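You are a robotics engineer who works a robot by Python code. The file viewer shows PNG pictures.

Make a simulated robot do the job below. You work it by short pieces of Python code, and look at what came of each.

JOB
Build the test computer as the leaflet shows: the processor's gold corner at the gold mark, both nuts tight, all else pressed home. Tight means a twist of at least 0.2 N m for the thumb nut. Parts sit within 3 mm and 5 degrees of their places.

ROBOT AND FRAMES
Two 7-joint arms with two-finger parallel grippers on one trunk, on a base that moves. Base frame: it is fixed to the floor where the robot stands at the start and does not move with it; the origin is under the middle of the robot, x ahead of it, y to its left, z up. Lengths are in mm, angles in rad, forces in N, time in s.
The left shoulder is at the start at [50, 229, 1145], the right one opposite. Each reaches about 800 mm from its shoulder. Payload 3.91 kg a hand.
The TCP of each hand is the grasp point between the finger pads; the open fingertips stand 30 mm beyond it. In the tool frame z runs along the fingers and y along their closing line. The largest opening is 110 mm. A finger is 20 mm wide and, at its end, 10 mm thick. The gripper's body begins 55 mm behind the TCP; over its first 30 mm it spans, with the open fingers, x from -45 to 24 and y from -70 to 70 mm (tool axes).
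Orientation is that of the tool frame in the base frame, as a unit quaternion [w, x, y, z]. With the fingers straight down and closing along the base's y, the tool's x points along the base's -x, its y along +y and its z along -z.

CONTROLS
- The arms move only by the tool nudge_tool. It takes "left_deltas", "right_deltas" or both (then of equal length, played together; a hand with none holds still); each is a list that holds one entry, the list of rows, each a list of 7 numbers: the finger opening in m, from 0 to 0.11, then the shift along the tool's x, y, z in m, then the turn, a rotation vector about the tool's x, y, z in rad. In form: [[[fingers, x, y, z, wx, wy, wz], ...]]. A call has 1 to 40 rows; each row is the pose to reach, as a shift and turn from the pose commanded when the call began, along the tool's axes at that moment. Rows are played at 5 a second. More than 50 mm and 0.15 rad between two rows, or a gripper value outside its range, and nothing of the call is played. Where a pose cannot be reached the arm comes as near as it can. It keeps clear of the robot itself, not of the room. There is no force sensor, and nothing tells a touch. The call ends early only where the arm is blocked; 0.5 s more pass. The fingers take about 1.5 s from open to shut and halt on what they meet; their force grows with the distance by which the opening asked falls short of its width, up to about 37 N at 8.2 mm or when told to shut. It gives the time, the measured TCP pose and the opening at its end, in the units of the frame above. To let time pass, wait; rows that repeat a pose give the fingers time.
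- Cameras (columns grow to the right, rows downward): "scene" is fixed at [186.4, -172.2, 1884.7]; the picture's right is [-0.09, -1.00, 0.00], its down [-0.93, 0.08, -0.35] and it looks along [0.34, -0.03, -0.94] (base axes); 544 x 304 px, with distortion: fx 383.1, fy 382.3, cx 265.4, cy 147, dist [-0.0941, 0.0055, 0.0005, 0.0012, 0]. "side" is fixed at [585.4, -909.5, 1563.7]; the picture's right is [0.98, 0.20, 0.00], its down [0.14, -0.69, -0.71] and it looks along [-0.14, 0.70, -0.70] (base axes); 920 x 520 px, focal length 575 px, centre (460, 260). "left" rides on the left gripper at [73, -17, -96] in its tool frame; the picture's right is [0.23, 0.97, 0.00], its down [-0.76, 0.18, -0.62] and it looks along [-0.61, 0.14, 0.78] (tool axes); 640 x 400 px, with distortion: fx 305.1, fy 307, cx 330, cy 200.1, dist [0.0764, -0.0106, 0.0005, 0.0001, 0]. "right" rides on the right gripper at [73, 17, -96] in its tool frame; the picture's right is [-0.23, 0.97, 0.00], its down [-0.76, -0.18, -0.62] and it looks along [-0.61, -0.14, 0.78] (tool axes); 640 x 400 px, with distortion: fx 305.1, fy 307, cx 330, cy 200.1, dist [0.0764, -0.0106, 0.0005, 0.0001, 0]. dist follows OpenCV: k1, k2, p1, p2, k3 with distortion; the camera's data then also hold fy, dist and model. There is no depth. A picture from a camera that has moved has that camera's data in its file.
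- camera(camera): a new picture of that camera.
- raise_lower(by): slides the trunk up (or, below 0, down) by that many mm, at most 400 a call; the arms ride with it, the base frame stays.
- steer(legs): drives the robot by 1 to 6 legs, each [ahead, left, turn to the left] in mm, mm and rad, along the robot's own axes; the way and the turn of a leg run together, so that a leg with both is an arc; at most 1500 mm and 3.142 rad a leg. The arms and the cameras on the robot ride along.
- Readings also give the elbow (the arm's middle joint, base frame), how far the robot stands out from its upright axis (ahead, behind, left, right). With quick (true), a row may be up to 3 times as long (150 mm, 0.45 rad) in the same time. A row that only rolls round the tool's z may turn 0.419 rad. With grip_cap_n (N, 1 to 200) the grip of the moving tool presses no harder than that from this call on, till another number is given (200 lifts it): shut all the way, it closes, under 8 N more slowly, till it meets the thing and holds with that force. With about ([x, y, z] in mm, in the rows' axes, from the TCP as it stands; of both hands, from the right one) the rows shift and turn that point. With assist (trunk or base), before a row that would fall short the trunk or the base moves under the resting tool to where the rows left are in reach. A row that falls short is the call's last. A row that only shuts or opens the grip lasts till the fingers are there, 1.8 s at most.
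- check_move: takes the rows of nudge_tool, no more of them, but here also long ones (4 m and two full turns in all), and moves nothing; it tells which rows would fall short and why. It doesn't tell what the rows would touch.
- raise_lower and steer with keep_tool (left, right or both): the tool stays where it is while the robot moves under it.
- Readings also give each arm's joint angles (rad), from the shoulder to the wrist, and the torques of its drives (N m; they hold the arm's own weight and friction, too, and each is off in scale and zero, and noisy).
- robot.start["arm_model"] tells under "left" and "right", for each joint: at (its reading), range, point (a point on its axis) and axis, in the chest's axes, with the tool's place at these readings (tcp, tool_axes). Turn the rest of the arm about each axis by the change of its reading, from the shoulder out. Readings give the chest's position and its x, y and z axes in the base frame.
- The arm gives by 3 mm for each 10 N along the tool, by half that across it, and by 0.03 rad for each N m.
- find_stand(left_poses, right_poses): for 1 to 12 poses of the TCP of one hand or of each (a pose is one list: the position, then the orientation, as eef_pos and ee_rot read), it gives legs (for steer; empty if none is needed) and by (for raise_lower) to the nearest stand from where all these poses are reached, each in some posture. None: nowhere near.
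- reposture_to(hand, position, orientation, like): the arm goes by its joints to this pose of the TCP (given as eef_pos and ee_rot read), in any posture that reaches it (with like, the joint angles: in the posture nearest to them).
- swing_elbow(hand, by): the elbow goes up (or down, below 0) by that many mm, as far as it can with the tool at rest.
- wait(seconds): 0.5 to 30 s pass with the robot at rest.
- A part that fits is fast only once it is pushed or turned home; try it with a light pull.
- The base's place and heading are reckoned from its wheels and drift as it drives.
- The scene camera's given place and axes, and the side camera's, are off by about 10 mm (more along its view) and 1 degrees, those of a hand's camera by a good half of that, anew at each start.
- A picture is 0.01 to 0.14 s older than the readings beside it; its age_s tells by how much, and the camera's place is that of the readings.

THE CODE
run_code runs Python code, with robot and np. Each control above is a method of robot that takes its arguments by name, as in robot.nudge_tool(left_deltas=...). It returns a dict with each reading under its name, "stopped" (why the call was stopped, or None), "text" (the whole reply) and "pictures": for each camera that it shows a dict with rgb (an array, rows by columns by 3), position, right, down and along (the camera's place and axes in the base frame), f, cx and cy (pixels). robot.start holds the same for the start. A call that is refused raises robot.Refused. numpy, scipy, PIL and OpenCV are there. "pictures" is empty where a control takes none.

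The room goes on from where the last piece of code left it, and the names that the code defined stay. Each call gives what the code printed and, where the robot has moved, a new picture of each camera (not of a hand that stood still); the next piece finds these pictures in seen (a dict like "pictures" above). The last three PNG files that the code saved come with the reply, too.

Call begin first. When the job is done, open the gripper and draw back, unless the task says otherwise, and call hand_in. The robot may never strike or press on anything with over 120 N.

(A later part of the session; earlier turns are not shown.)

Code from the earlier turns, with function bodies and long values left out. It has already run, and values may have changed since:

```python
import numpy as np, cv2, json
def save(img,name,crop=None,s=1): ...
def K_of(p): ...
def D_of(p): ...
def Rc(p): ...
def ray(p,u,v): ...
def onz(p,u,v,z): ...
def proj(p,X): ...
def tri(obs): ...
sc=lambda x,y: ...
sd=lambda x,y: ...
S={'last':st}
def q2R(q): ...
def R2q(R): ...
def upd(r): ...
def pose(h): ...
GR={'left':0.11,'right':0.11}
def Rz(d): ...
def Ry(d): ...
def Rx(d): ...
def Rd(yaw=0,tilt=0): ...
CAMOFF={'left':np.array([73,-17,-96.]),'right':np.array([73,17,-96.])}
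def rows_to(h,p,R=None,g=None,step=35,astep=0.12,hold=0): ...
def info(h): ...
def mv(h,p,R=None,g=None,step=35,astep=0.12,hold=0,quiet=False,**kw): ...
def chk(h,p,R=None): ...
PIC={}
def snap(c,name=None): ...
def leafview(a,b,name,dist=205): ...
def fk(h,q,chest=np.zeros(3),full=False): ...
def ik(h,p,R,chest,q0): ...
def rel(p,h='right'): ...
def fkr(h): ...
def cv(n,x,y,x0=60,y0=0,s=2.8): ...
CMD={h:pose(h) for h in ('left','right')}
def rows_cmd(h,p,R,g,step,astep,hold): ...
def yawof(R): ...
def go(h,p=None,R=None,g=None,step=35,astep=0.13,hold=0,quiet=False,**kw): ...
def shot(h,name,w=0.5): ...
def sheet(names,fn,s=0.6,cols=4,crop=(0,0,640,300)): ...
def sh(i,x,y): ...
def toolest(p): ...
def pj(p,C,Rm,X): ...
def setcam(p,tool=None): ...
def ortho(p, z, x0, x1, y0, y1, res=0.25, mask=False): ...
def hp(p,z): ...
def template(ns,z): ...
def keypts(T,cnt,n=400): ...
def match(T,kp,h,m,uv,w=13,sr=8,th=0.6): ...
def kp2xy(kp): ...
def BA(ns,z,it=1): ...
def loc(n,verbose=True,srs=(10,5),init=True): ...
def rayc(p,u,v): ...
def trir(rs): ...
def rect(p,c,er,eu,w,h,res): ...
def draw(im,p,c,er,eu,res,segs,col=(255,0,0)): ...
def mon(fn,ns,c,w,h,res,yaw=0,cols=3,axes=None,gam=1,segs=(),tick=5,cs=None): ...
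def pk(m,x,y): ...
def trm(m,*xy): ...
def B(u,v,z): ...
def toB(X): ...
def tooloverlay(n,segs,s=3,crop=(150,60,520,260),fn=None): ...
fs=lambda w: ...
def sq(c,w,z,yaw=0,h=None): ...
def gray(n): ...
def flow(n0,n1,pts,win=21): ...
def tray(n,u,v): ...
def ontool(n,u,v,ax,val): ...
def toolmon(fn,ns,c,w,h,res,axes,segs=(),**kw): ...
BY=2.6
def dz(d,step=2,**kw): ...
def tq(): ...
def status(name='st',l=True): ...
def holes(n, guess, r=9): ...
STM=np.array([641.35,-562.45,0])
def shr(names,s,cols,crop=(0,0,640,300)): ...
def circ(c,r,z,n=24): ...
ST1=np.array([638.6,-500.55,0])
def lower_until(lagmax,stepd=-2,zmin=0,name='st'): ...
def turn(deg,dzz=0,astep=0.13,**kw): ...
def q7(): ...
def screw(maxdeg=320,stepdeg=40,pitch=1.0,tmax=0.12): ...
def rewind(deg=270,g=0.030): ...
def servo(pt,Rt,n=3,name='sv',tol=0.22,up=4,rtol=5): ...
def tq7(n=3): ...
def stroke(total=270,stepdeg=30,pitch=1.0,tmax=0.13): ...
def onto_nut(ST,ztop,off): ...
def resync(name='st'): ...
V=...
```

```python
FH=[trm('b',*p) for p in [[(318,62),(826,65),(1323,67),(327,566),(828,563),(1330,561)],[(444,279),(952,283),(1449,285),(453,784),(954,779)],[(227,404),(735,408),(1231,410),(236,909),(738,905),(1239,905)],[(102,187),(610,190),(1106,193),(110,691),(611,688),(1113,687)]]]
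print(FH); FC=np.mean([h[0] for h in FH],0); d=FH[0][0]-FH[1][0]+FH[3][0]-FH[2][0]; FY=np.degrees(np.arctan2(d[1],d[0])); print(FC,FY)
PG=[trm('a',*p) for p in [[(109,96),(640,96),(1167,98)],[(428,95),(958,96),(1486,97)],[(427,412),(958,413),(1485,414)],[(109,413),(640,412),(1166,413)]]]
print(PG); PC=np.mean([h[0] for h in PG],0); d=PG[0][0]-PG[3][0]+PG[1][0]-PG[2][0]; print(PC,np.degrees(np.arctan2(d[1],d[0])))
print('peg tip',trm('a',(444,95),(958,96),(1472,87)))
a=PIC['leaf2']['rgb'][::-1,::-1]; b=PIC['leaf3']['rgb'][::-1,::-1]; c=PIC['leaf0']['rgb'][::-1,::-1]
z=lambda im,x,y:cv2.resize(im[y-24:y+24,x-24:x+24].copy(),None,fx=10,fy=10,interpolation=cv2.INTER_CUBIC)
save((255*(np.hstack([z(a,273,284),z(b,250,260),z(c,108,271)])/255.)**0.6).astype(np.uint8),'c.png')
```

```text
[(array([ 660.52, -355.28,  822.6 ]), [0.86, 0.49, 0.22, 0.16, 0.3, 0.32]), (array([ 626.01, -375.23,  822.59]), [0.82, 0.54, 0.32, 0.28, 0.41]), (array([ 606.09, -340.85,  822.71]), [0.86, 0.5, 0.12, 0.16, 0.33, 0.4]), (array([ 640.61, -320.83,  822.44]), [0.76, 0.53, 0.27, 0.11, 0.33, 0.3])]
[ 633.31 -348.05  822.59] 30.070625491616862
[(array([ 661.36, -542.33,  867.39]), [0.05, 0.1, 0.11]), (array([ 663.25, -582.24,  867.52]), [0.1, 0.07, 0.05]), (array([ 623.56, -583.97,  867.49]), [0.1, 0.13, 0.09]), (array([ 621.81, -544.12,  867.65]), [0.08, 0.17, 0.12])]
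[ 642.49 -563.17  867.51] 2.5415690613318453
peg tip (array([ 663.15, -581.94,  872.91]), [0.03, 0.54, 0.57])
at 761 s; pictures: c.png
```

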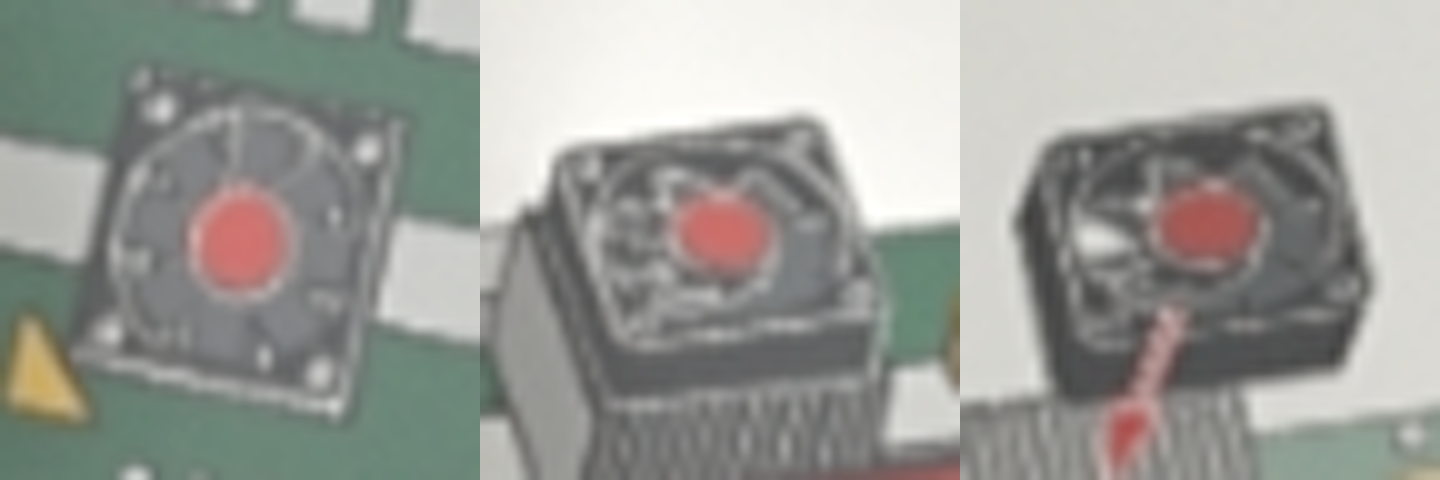

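```python
go('right',FC*[1,1,0]+[0.3,0,900],Rd(-180+FY-0.2),g=0.062)
go('right',FC*[1,1,0]+[0.3,0,858],step=10); p=shot('right','a0'); setcam(p); loc('a0')
zt=p['T'][0][2]-822.6; print(zt)
hs=lambda zt:[circ([a*20,b*20],1.8,zt) for a in (1,-1) for b in (1,-1)]+[sq([0,0],50,zt)]
toolmon('a.png',['a0'],[0,0,zt],80,70,0.1,([0,1,0],[1,0,0]),segs=hs(zt),cols=1,gam=0.7)
```

```text
r t763 cmd [ 633.6 -348.   900. ] yaw -150.1 err [-0.1 -0.1 -1.1] fk [0.4 1.  0.5] rot(mrad) [-2.  1.  1.] w 62.0 stop None
r t764 cmd [ 633.6 -348.   858. ] yaw -150.1 err [-0.5  1.1 -1.4] fk [0.5 2.4 0.5] rot(mrad) [0. 0. 1.] w 62.0 stop None
a0 few matches 2
35.17423401183976
at 765 s; pictures: scene, right, side, a.png
```

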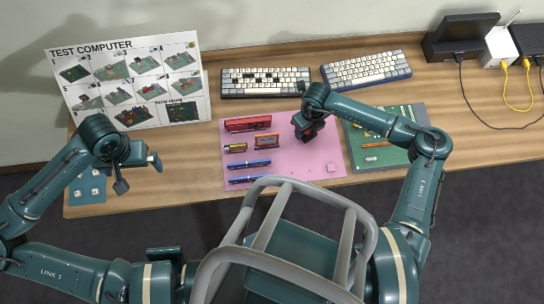

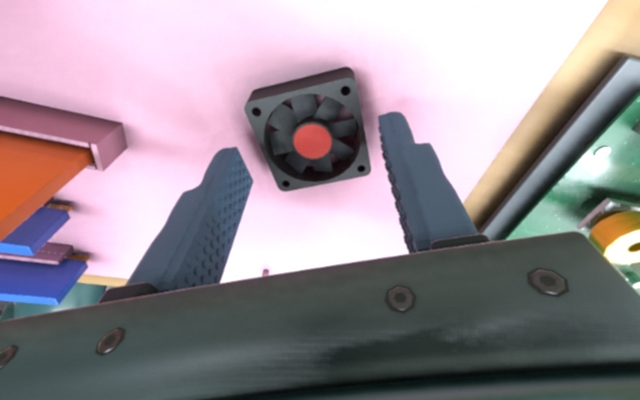

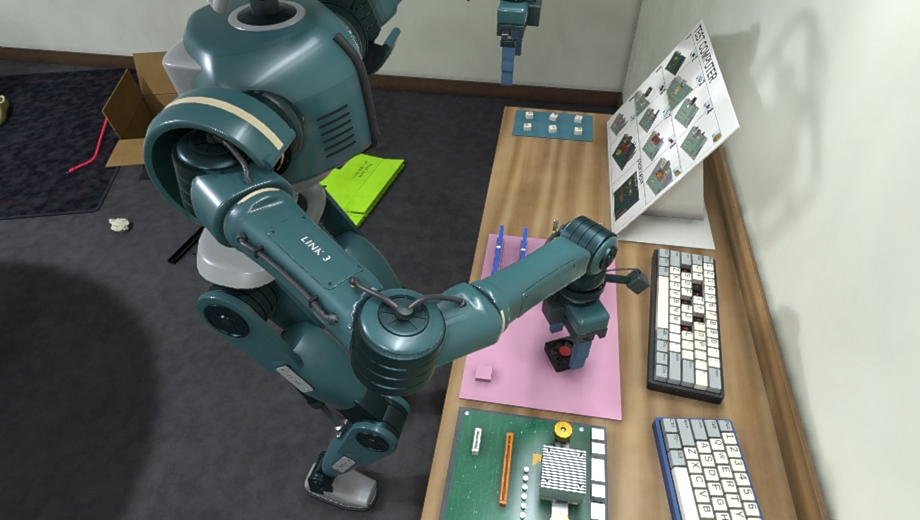

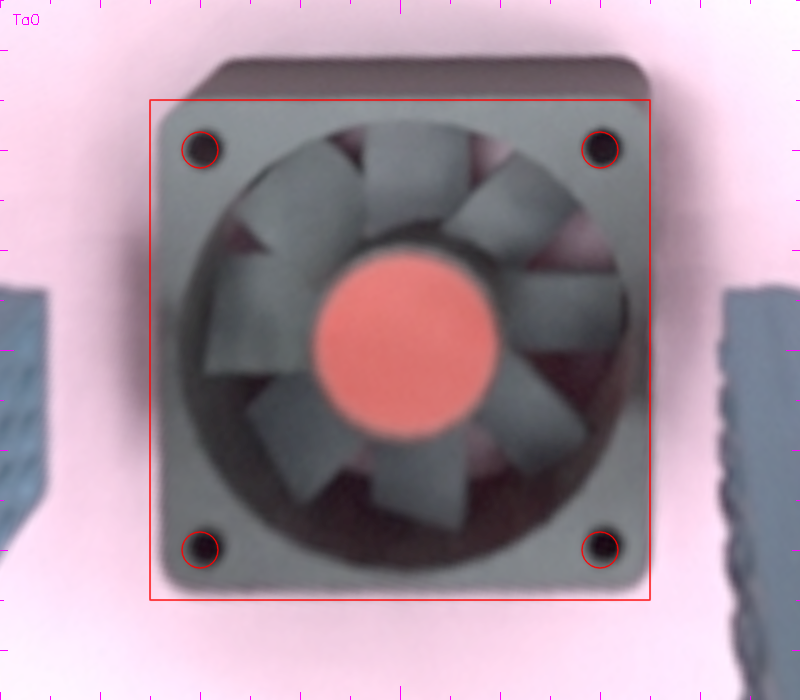

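```python
dz(-19,step=6); p=shot('right','a1'); setcam(p); print(p['T'][0],tq())
go('right',g=0.0,grip_cap_n=30); shot('right','a2'); assert 46<S['last']['right_gripper_width']<52
dz(30,step=6); shot('right','a3')
zt=p['T'][0][2]-822.6; print(zt)
toolmon('a.png',['a2','a3'],[0,0,zt],66,66,0.09,([0,1,0],[1,0,0]),segs=hs(zt),cols=2,gam=0.7)
```

```text
[ 633.35 -347.92  839.04] [16.27  0.63  6.24  1.78 -0.01 -0.02 -0.03]
r t767 cmd [ 633.6 -348.   839. ] yaw -150.1 err [-0.1  0.9  0.3] fk [-0.4  1.8  0.8] rot(mrad) [ 1. -2.  5.] w 48.9 stop None
16.44249876892809
at 770 s; pictures: scene, right, side, a.png
```

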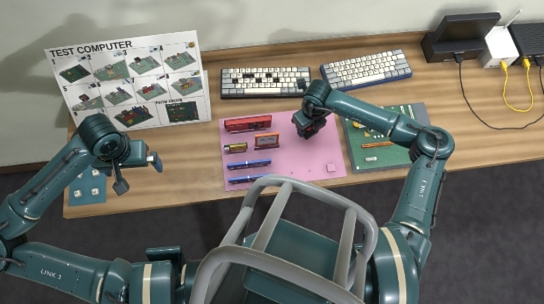

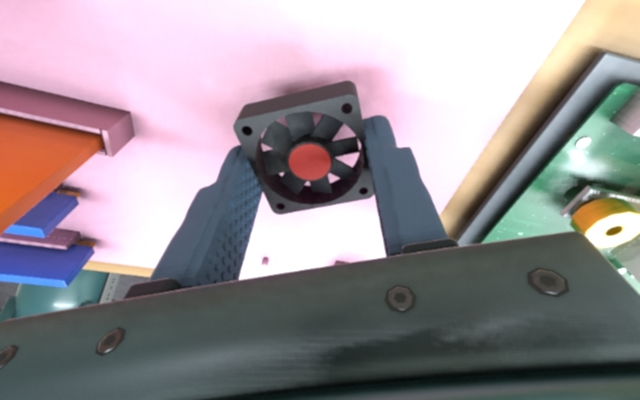

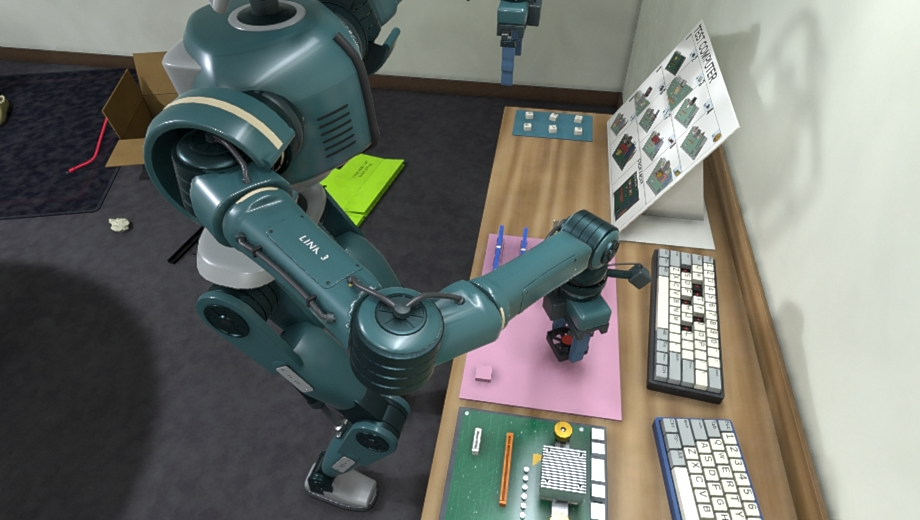

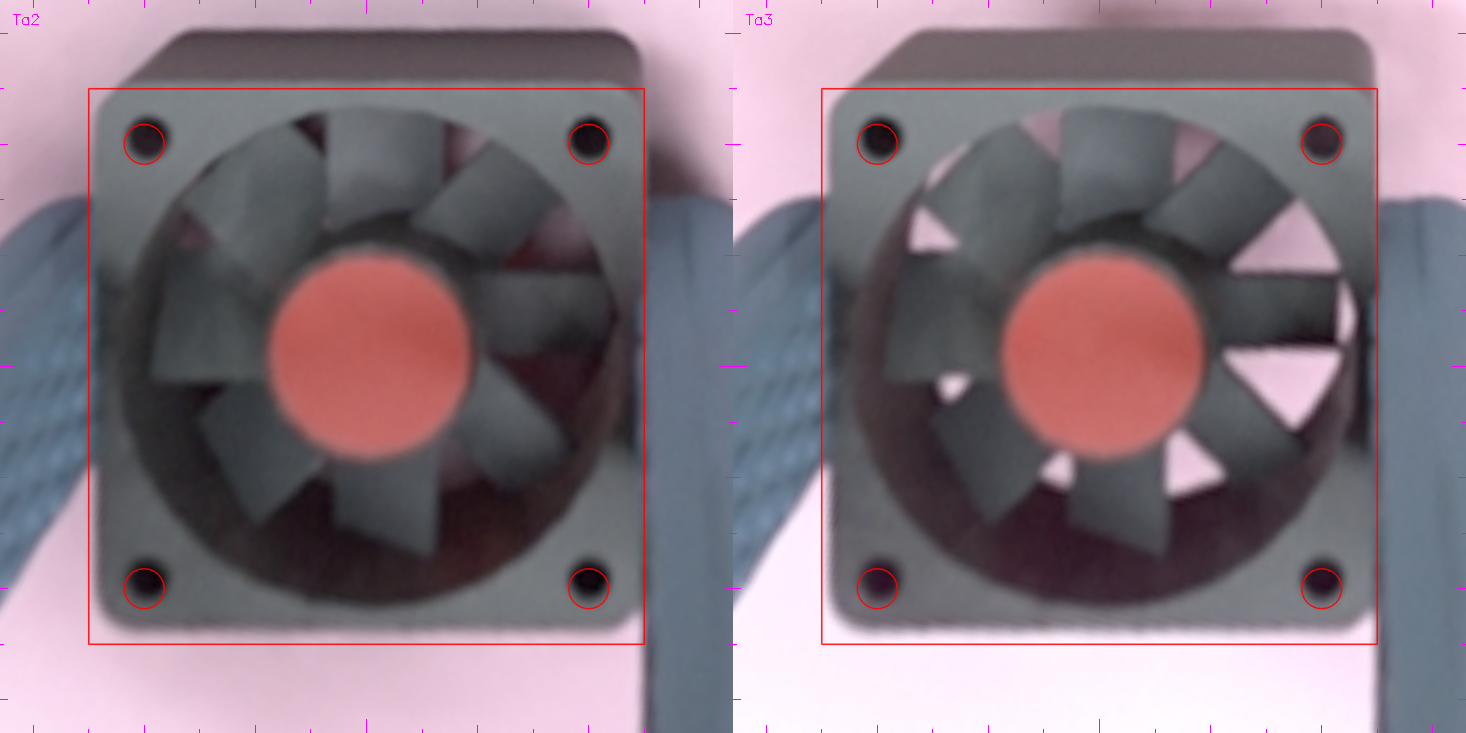

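```python
go('right',CMD['right'][0]*[1,1,0]+[0,0,935],step=20,quiet=True)
Rt=Rd(-180+2.54); pt=PC*[1,1,0]-Rt@[0.78,0.27,0]
go('right',pt+[-0.4,0.3,935],Rd(-180+2.3),step=25,quiet=True); upd(robot.wait(seconds=0.5))
go('right',pt+[-0.4,0.3,909],step=8,quiet=True)
servo(pt+[0,0,909],Rt,tol=0.2)
lower_until(2.0,-1.5,894)
save(PIC['st']['rgb'],'a.png',(180,40,460,240),4.5)
```

```text
servo err [ 0.36 -0.76 -0.03] [-3.3  0.1 -1.9]
 servo err [-0.5   0.36  0.08] [-2.1  1.1 -2.1]
 servo err [ 0.59 -0.26 -0.23] [-2.9  0.2 -1.7]
 servo err [-0.57 -0.31  0.75] [-2.7  0.1 -2.3]
cmd z 907.5 tcp [ 642.2  -562.73  907.22] vis lag [ 0.45  0.56 -0.28] tilt [0.9 3.5] yaw -177.35 w 48.9 tq [14.45  0.59  6.37  0.66 -0.03  0.   -0.01]
cmd z 906.0 tcp [ 642.16 -563.58  905.62] vis lag [ 0.4  -0.29 -0.38] tilt [0.4 2.8] yaw -177.33 w 48.9 tq [14.51  1.95  6.21  0.74 -0.04  0.01  0.01]
cmd z 904.5 tcp [ 642.14 -563.56  904.52] vis lag [ 0.38 -0.27  0.02] tilt [0.7 1.8] yaw -177.32 w 48.9 tq [14.37  0.82  6.32  0.76 -0.05 -0.03 -0.02]
cmd z 903.0 tcp [ 642.16 -563.52  902.99] vis lag [ 0.4  -0.23 -0.01] tilt [0.9 2.9] yaw -177.32 w 48.9 tq [14.31  1.25  6.32  0.68 -0.03 -0.05 -0.04]
cmd z 901.5 tcp [ 642.24 -563.4   901.39] vis lag [ 0.48 -0.11 -0.11] tilt [0.4 2.1] yaw -177.31 w 48.9 tq [14.37  1.24  6.27  0.65 -0.01 -0.03 -0.03]
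cmd z 900.0 tcp [ 642.3 -563.3  899.9] vis lag [ 0.54 -0.01 -0.1 ] tilt [0.2 1.8] yaw -177.32 w 48.9 tq [14.16  0.99  6.28  0.84 -0.02 -0.04  0.  ]
cmd z 898.5 tcp [ 641.98 -563.21  899.08] vis lag [0.22 0.08 0.58] tilt [0.2 3.4] yaw -177.34 w 48.9 tq [14.01  1.59  6.18  0.29 -0.25 -0.25 -0.02]
cmd z 897.0 tcp [ 641.97 -563.2   899.07] vis lag [0.22 0.09 2.07] tilt [0.7 3.3] yaw -177.35 w 48.9 tq [12.45  1.29  5.22  0.56 -0.09 -0.27  0.01]
at 790 s; pictures: scene, right, side, a.png
```

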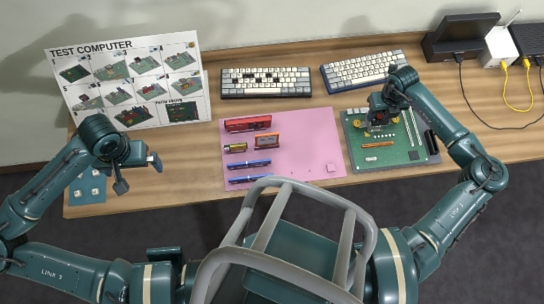

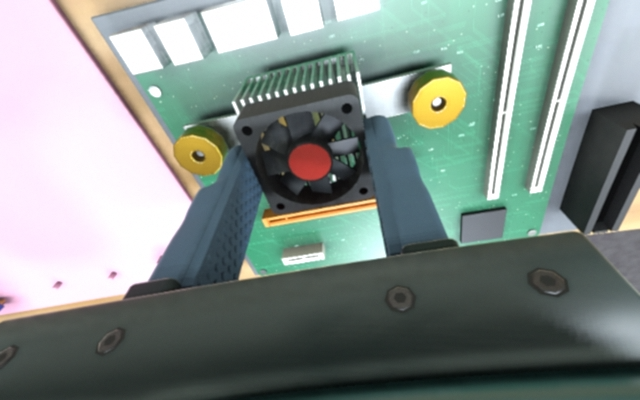

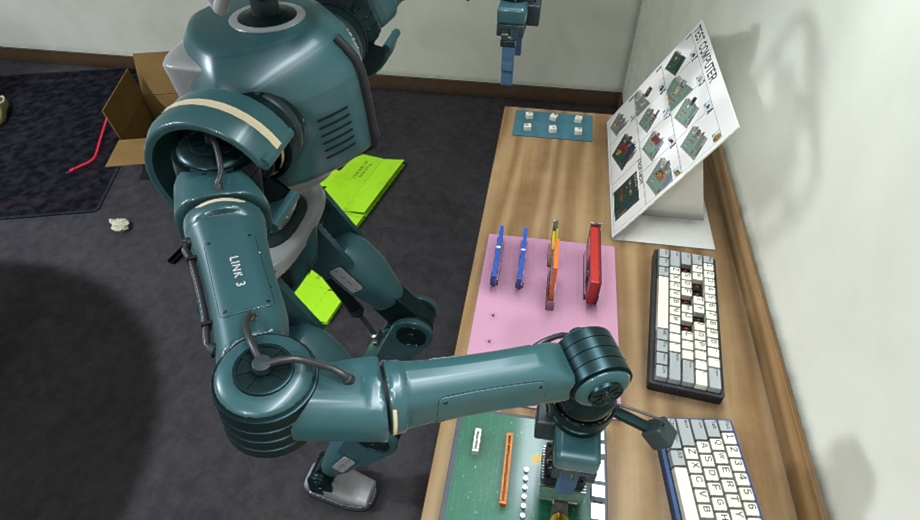

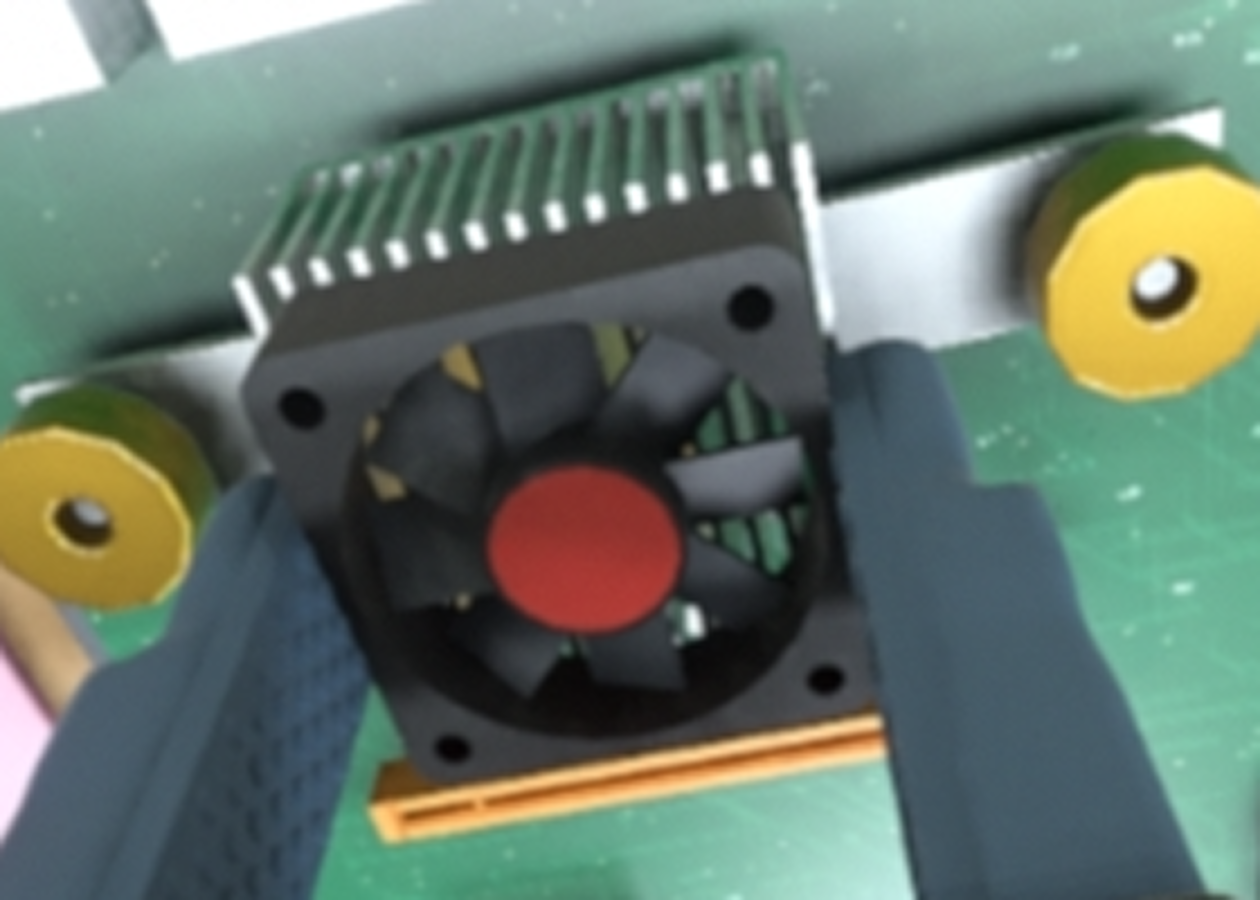

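```python
def push(ds,name='st',pts=None,ref=None):
    for d in ds:
        go('right',CMD['right'][0]+[0,0,d],step=2,quiet=True) if False else _q(d)
        status(name)
        if pts is not None: print('   in-hand shift px',flow(ref,name,pts).round(1).tolist())
def _q(d,step=2):
    p=CMD['right'][0]+[0,0,d]; rows=rows_cmd('right',p,CMD['right'][1],GR['right'],step,0.13,0)
    r=upd(robot.nudge_tool(right_deltas=[rows])); CMD['right']=(p,CMD['right'][1])
    if r['stopped']: print(r['text']); raise RuntimeError('stopped')
fp=[(247,130),(346,108)]
push([-2,-2,-2],pts=fp,ref='a3')
push([8,1.5,1.0],pts=fp,ref='a3')
```

```text
cmd z 895.0 tcp [ 641.95 -563.17  899.06] vis lag [0.19 0.12 4.06] tilt [1.2 3. ] yaw -177.35 w 48.9 tq [10.72  0.78  4.25  0.37 -0.09 -0.44 -0.01]
   in-hand shift px [[-41.5, -3.700000047683716], [-4.300000190734863, -19.5]]
cmd z 893.0 tcp [ 641.91 -563.15  899.08] vis lag [0.15 0.14 6.08] tilt [1.8 2.7] yaw -177.34 w 48.9 tq [ 9.2   0.07  3.39  0.57 -0.04 -0.69 -0.02]
   in-hand shift px [[-60.70000076293945, 2.200000047683716], [0.0, -0.20000000298023224]]
cmd z 891.0 tcp [ 641.92 -563.09  899.09] vis lag [0.17 0.2  8.09] tilt [2.  2.3] yaw -177.34 w 48.9 tq [ 7.73 -0.06  2.47  0.76 -0.04 -0.91  0.01]
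   in-hand shift px [[-51.70000076293945, 0.30000001192092896], [0.10000000149011612, -0.10000000149011612]]
cmd z 899.0 tcp [ 641.96 -563.19  899.08] vis lag [0.2  0.1  0.08] tilt [0.8 3.2] yaw -177.34 w 48.9 tq [13.98  0.91  6.05  0.46 -0.05  0.04 -0.01]
   in-hand shift px [[-44.29999923706055, -1.0], [0.0, -0.10000000149011612]]
cmd z 900.5 tcp [ 641.96 -563.18  899.11] vis lag [ 0.2   0.11 -1.39] tilt [0.7 3.3] yaw -177.34 w 48.9 tq [15.48  0.98  7.    0.17 -0.14  0.04  0.  ]
   in-hand shift px [[-46.20000076293945, -0.4000000059604645], [-0.0, -0.10000000149011612]]
cmd z 901.5 tcp [ 641.98 -563.23  899.1 ] vis lag [ 0.22  0.06 -2.4 ] tilt [0.3 3.7] yaw -177.34 w 48.9 tq [17.13  1.17  7.75  0.01 -0.28  0.03 -0.03]
   in-hand shift px [[-59.70000076293945, 1.899999976158142], [-0.10000000149011612, -0.20000000298023224]]
at 796 s; pictures: scene, side
```

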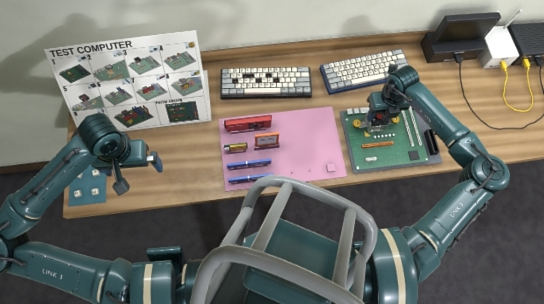

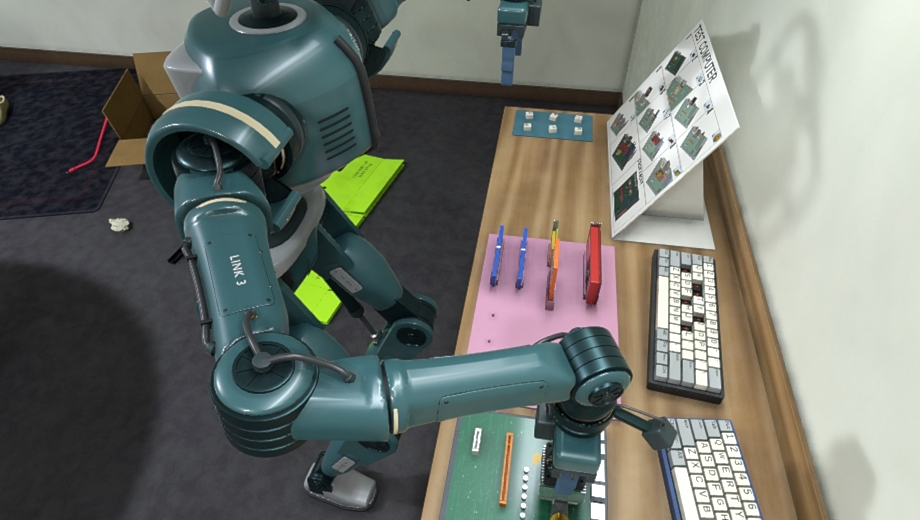

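```python
_q(-6); _q(3.5); go('right',g=0.062,quiet=True); dz(45,step=10); shot('right','k7'); loc('k7')
go('right',[560,-400,975],Rd(-180),g=0.11,quiet=True)
go('right',[500,-200,965],Rd(-267.4,-10),quiet=True)
V=[('e0',[520,-170,925],-267.4,-10),('e1',[470,-160,925],-180,-12),('e2',[505,-150,925],-87.4,-10)]
for n,p,y,t in V:
    go('right',[p[0],p[1],965],Rd(y,t),quiet=True); go('right',p,step=15,quiet=True); shot('right',n); setcam(PIC[n])
dz(40,step=20)
mon('a.png',['e0','e1','e2'],[520,-163,842],160,70,0.12,2.6,cols=1)
mon('b.png',['k7'],PC*[1,1,0]+[0,0,882.6],80,70,0.12,2.6,cols=1,gam=0.7,segs=[sq(PC,50,882.6,2.6)])
```

```text
k7 n 61 res 0.09 tcp [ 642.11 -563.33  943.73] -cmd [ 0.35 -0.04 -0.27] rot [3.2 0.  5.9]
at 817 s; pictures: scene, right, side, a.png, b.png
```

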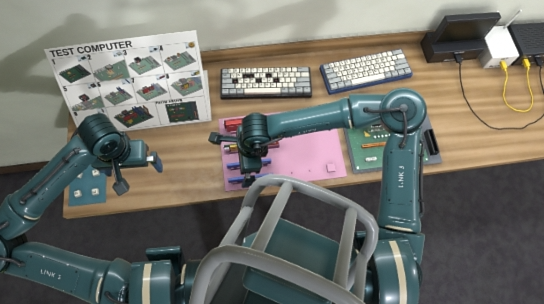

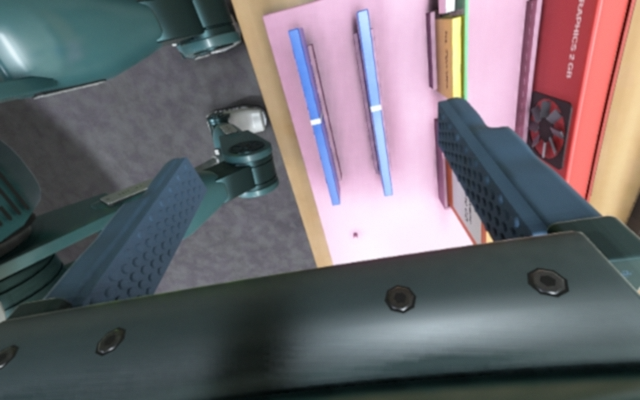

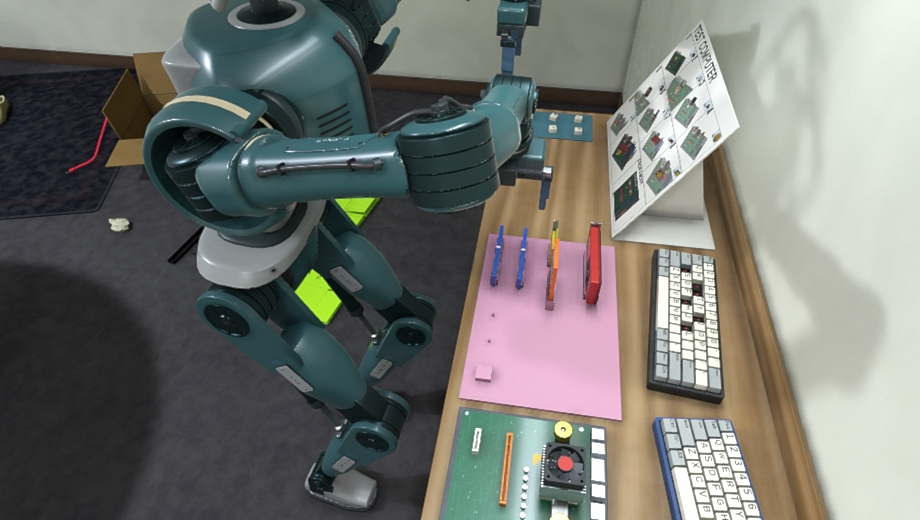

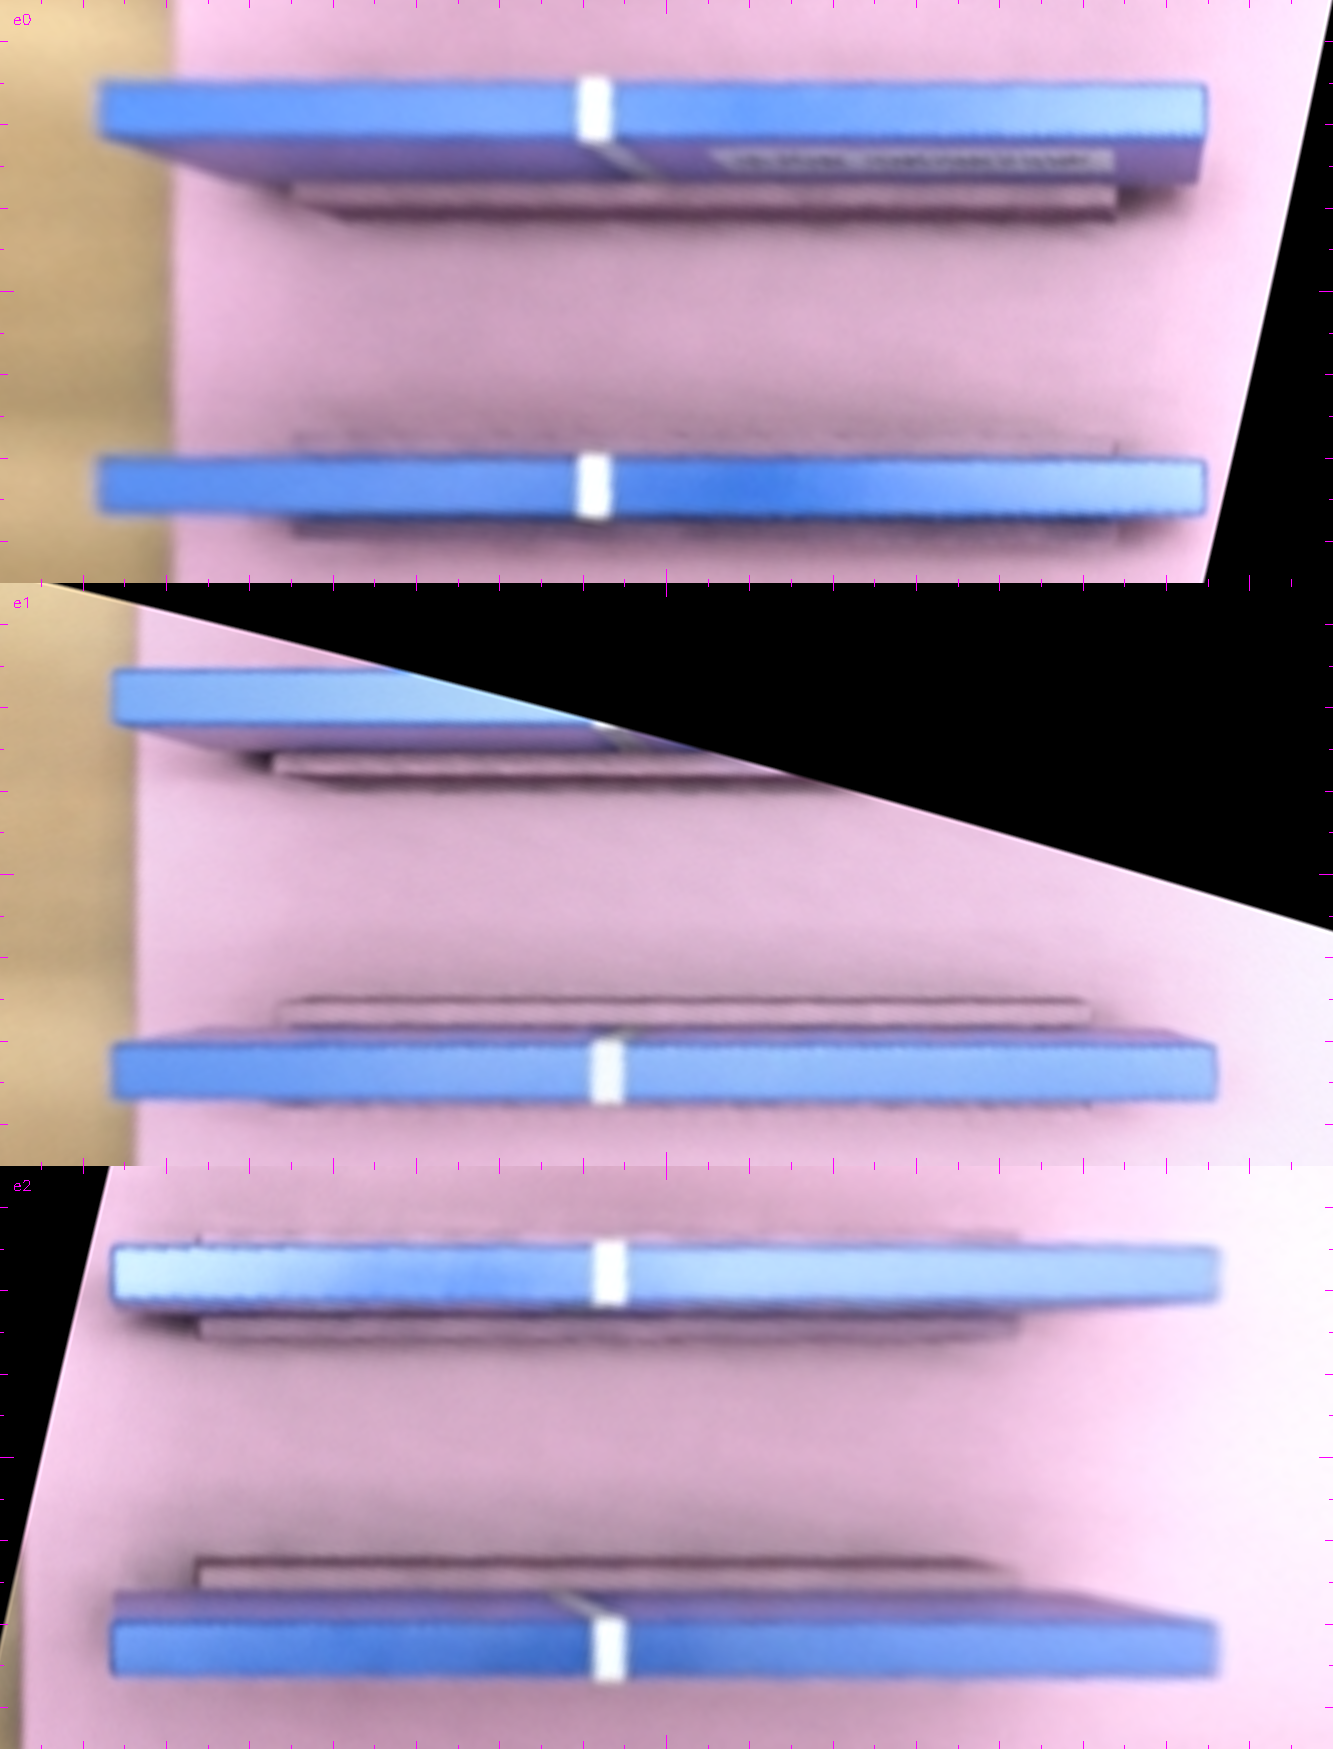

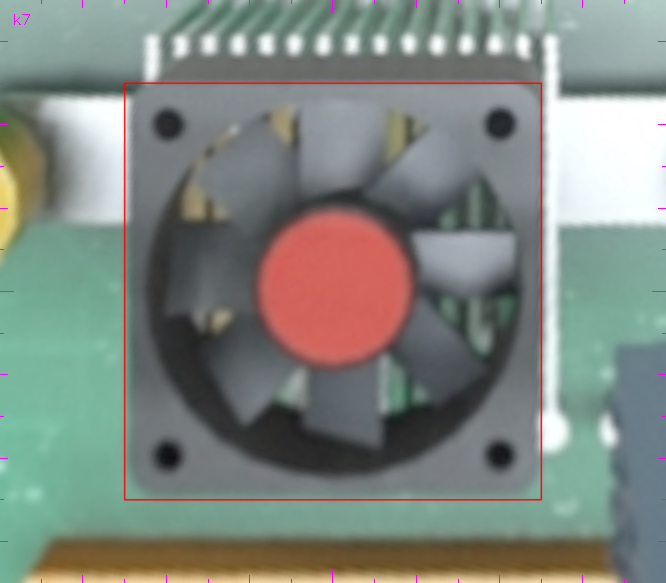

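```python
RA=[trm('a',(96,485),(111,1071),(110,1648)),trm('a',(595,486),(607,1072),(610,1648)),trm('a',(1207,488),(1218,1073),(1220,1649))]
RB=[trm('a',(96,107),(111,697),(110,1274)),trm('a',(595,109),(610,1273)),trm('a',(1207,111),(1220,1274))]
print(RA,RB,np.linalg.norm(RA[0][0]-RA[2][0]))
RAC=(RA[0][0]+RA[2][0])/2; RBC=(RB[0][0]+RB[2][0])/2; print(RAC,RBC)
go('right',RAC*[1,1,0]+[0,0,965],Rd(-177.4),g=0.022,quiet=True)
go('right',RAC*[1,1,0]+[0,0,965],Rd(-267.6),quiet=True)
go('right',RAC*[1,1,0]+[0,0,882],step=15); p=shot('right','a0'); setcam(p)
def box(x0,x1,y0,y1,z): return [[x0,y0,z],[x1,y0,z],[x1,y1,z],[x0,y1,z],[x0,y0,z]]
zt=p['T'][0][2]-RAC[2]; print(zt)
toolmon('a.png',['a0'],[-5,0,zt],140,40,0.1,([-1,0,0],[0,1,0]),segs=[box(-65.7,65.7,-3.5,3.5,zt),box(-8.8,-4.8,-3.5,3.5,zt)],cols=1)
```

```text
[(array([493.85, -97.54, 843.63]), [0.63, 0.76, 0.52]), (array([ 496.5 , -156.78,  844.1 ]), [0.54, 0.63, 0.62]), (array([ 499.62, -229.28,  843.87]), [0.54, 0.59, 0.63])] [(array([538.43, -95.57, 843.82]), [0.55, 0.83, 0.4]), (array([ 541.2 , -154.45,  844.47]), [0.35, 0.35]), (array([ 544.39, -226.9 ,  843.99]), [0.37, 0.37])] 131.8693571165637
[ 496.74 -163.41  843.75] [ 541.41 -161.23  843.91]
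r t824 cmd [ 496.7 -163.4  882. ] yaw 92.4 err [-0.5  1.1 -1.1] fk [-1.5 -0.2 -1.2] rot(mrad) [0. 0. 3.] w 22.0 stop None
37.88972352953169
at 825 s; pictures: scene, right, side, a.png
```

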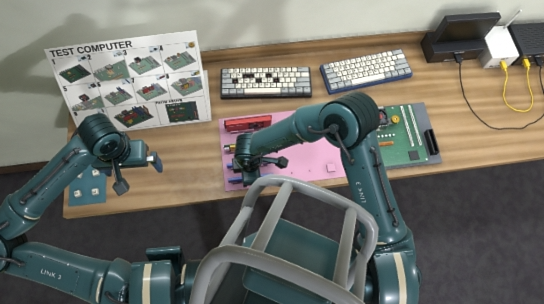

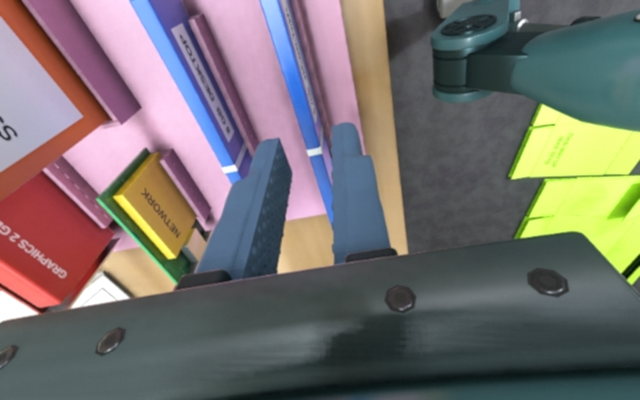

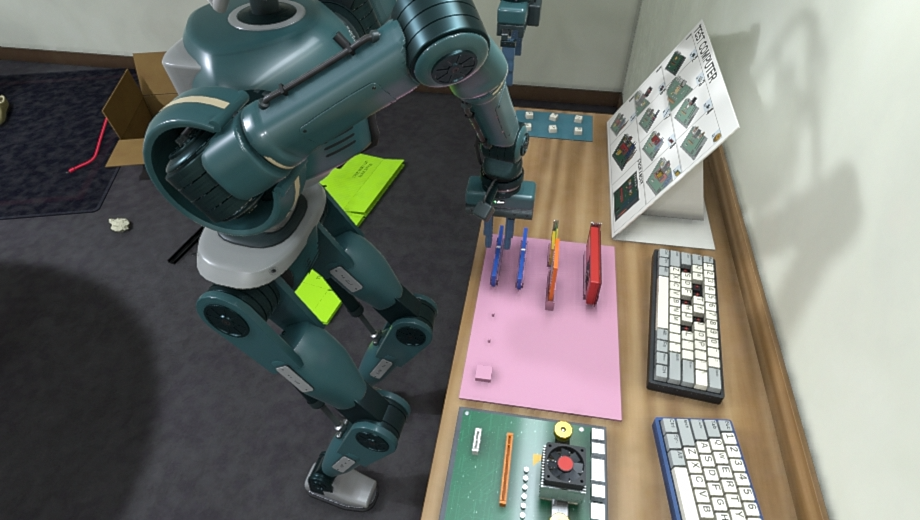

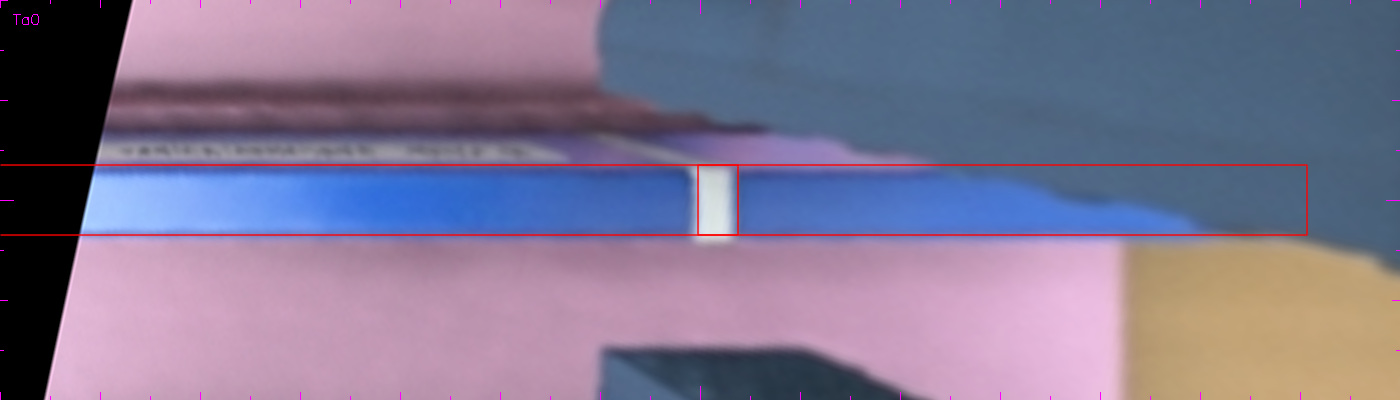

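```python
print(S['last']['right_joint angles'])
dz(-24,step=6); p=shot('right','a1'); setcam(p); print(p['T'][0],tq())
go('right',g=0.0,grip_cap_n=200); shot('right','a2'); assert 3<S['last']['right_gripper_width']<9
for d in (4,6,20): _q(d,step=3); print(pose('right')[0],tq())
shot('right','a3')
zt=p['T'][0][2]-RAC[2]; print(zt)
toolmon('a.png',['a1','a2','a3'],[10,0,zt],110,30,0.08,([-1,0,0],[0,1,0]),segs=[box(-65.7,65.7,-3.5,3.5,zt),box(-8.8,-4.8,-3.5,3.5,zt)],cols=1)
```

```text
[2.173, -0.206, -2.423, 1.813, -0.887, 0.627, 2.904]
[ 496.51 -163.9   857.67] [13.32  4.29  2.67 -2.85  0.   -0.01 -0.03]
r t828 cmd [ 496.7 -163.4  858. ] yaw 92.4 err [-0.5 -1.4 -1.1] fk [-1.4 -0.8 -1. ] rot(mrad) [1. 1. 3.] w 5.6 stop None
[ 495.6 -163.9  861.1] [13.48  5.55  2.95 -3.12  0.05  0.09 -0.06]
[ 495.9 -163.3  868. ] [13.3   5.44  2.93 -3.06  0.09  0.11 -0.05]
[ 495.6 -163.5  889.7] [12.49  5.02  2.57 -3.77 -0.11 -0.1  -0.08]
13.923465184002566
at 832 s; pictures: scene, right, side, a.png
```

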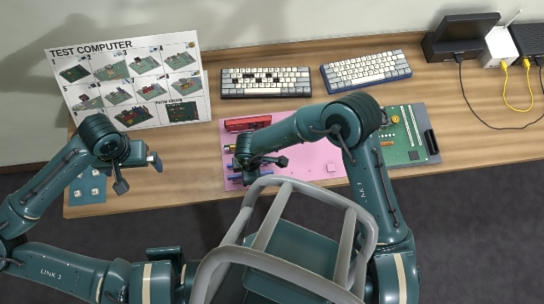

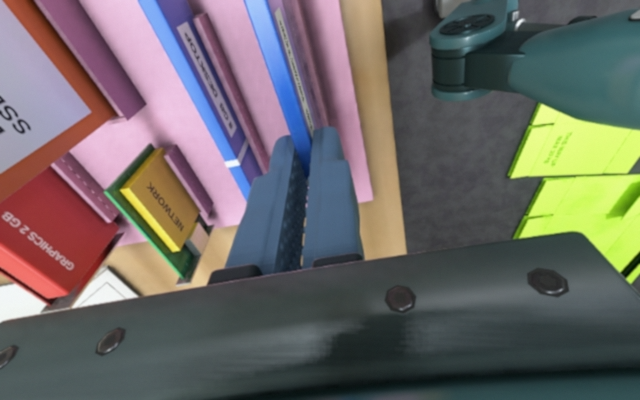

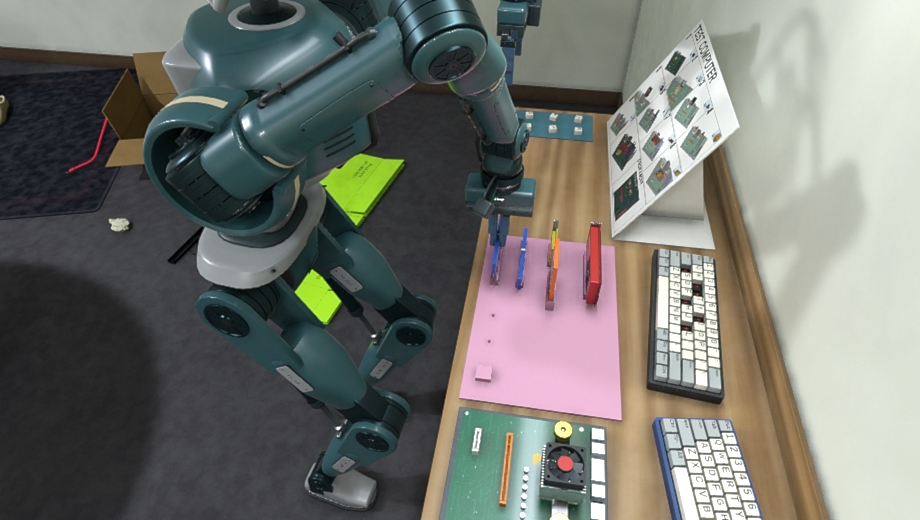

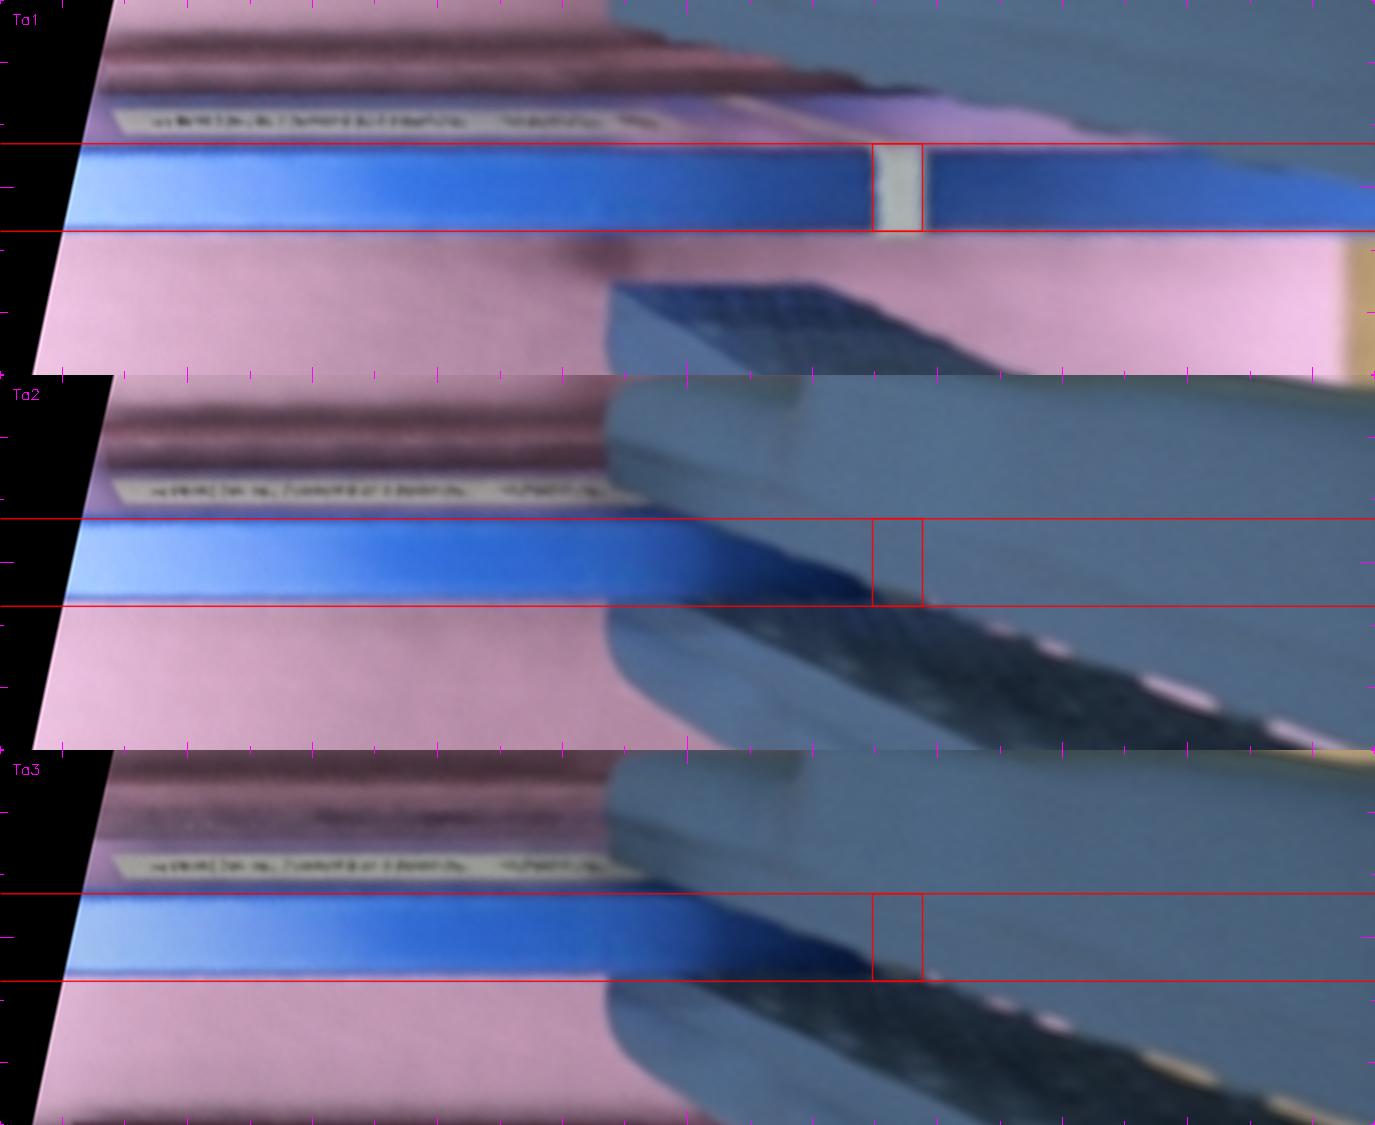

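```python
go('right',CMD['right'][0]*[1,1,0]+[0,0,965],step=20,quiet=True)
go('right',[520,-380,965],quiet=True)
go('right',[600,-600,965],Rd(-177.6),quiet=True); print(S['last']['right_joint angles'],S['last']['right_elbow'])
BY=2.57
Rt=Rd(-180+BY); RS2=B(-18.18,-128.85,0); RS1=B(-18.18,-102.9,0); print(RS1,RS2)
pt=RS2-Rt@[-0.2,0.25,0]
go('right',pt+[0,0,950],Rd(-180+BY-0.25),quiet=True); upd(robot.wait(seconds=0.5))
go('right',pt+[0,0,895],step=10,quiet=True); status(); print(S['last']['right_joint angles'],S['last']['right_elbow'])
# a pose for the left hand as an observer
def lookR(d,roll_hint):
    z=np.array(d,float);z/=np.linalg.norm(z);x=np.array(roll_hint,float);x-=z*(x@z);x/=np.linalg.norm(x);return np.stack([x,np.cross(z,x),z],1)
RL=Rd(-60,35); cp=np.array([500,-470,960.]); tpL=cp-RL@CAMOFF['left']; print(tpL,RL[:,2])
r=robot.check_move(left_deltas=[rows_cmd('left',tpL,RL,0.11,35,0.13,0)]); print(r['text'],CMD['left'][0],pose('left')[0])
```

```text
[2.0, 1.171, -2.11, 1.628, -1.415, 1.419, 0.358] [319.1, -697.9, 1197.8]
[ 628.1  -665.93    0.  ] [ 629.3  -691.85    0.  ]
cmd z 895.0 tcp [ 629.9  -691.09  895.11] vis lag [0.41 0.51 0.11] tilt [ 5.7 -0.6] yaw -177.57 w 5.6 tq [13.86 -2.83  5.39 -1.8  -0.01 -0.01 -0.03]
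[1.794, 1.11, -2.136, 1.234, -1.349, 1.26, 0.023] [344.4, -689.6, 1171.0]
[ 572.15 -560.97  923.23] [ 0.29 -0.5  -0.82]
left hand would fall short: row 18, 19, 20 (row 18: joint 2 at its end (1 is at the shoulder); short by 10.0 mm and 0.017 rad; no clear posture reaches the last pose from here; it does with the base 0.0 mm ahead and -100.0 to the left; with assist the robot looks for a place from which the rows are in reach) [ 470.7  107.5 1079.4] [ 470.   107.1 1080.2]
at 841 s; pictures: scene, right, side
```

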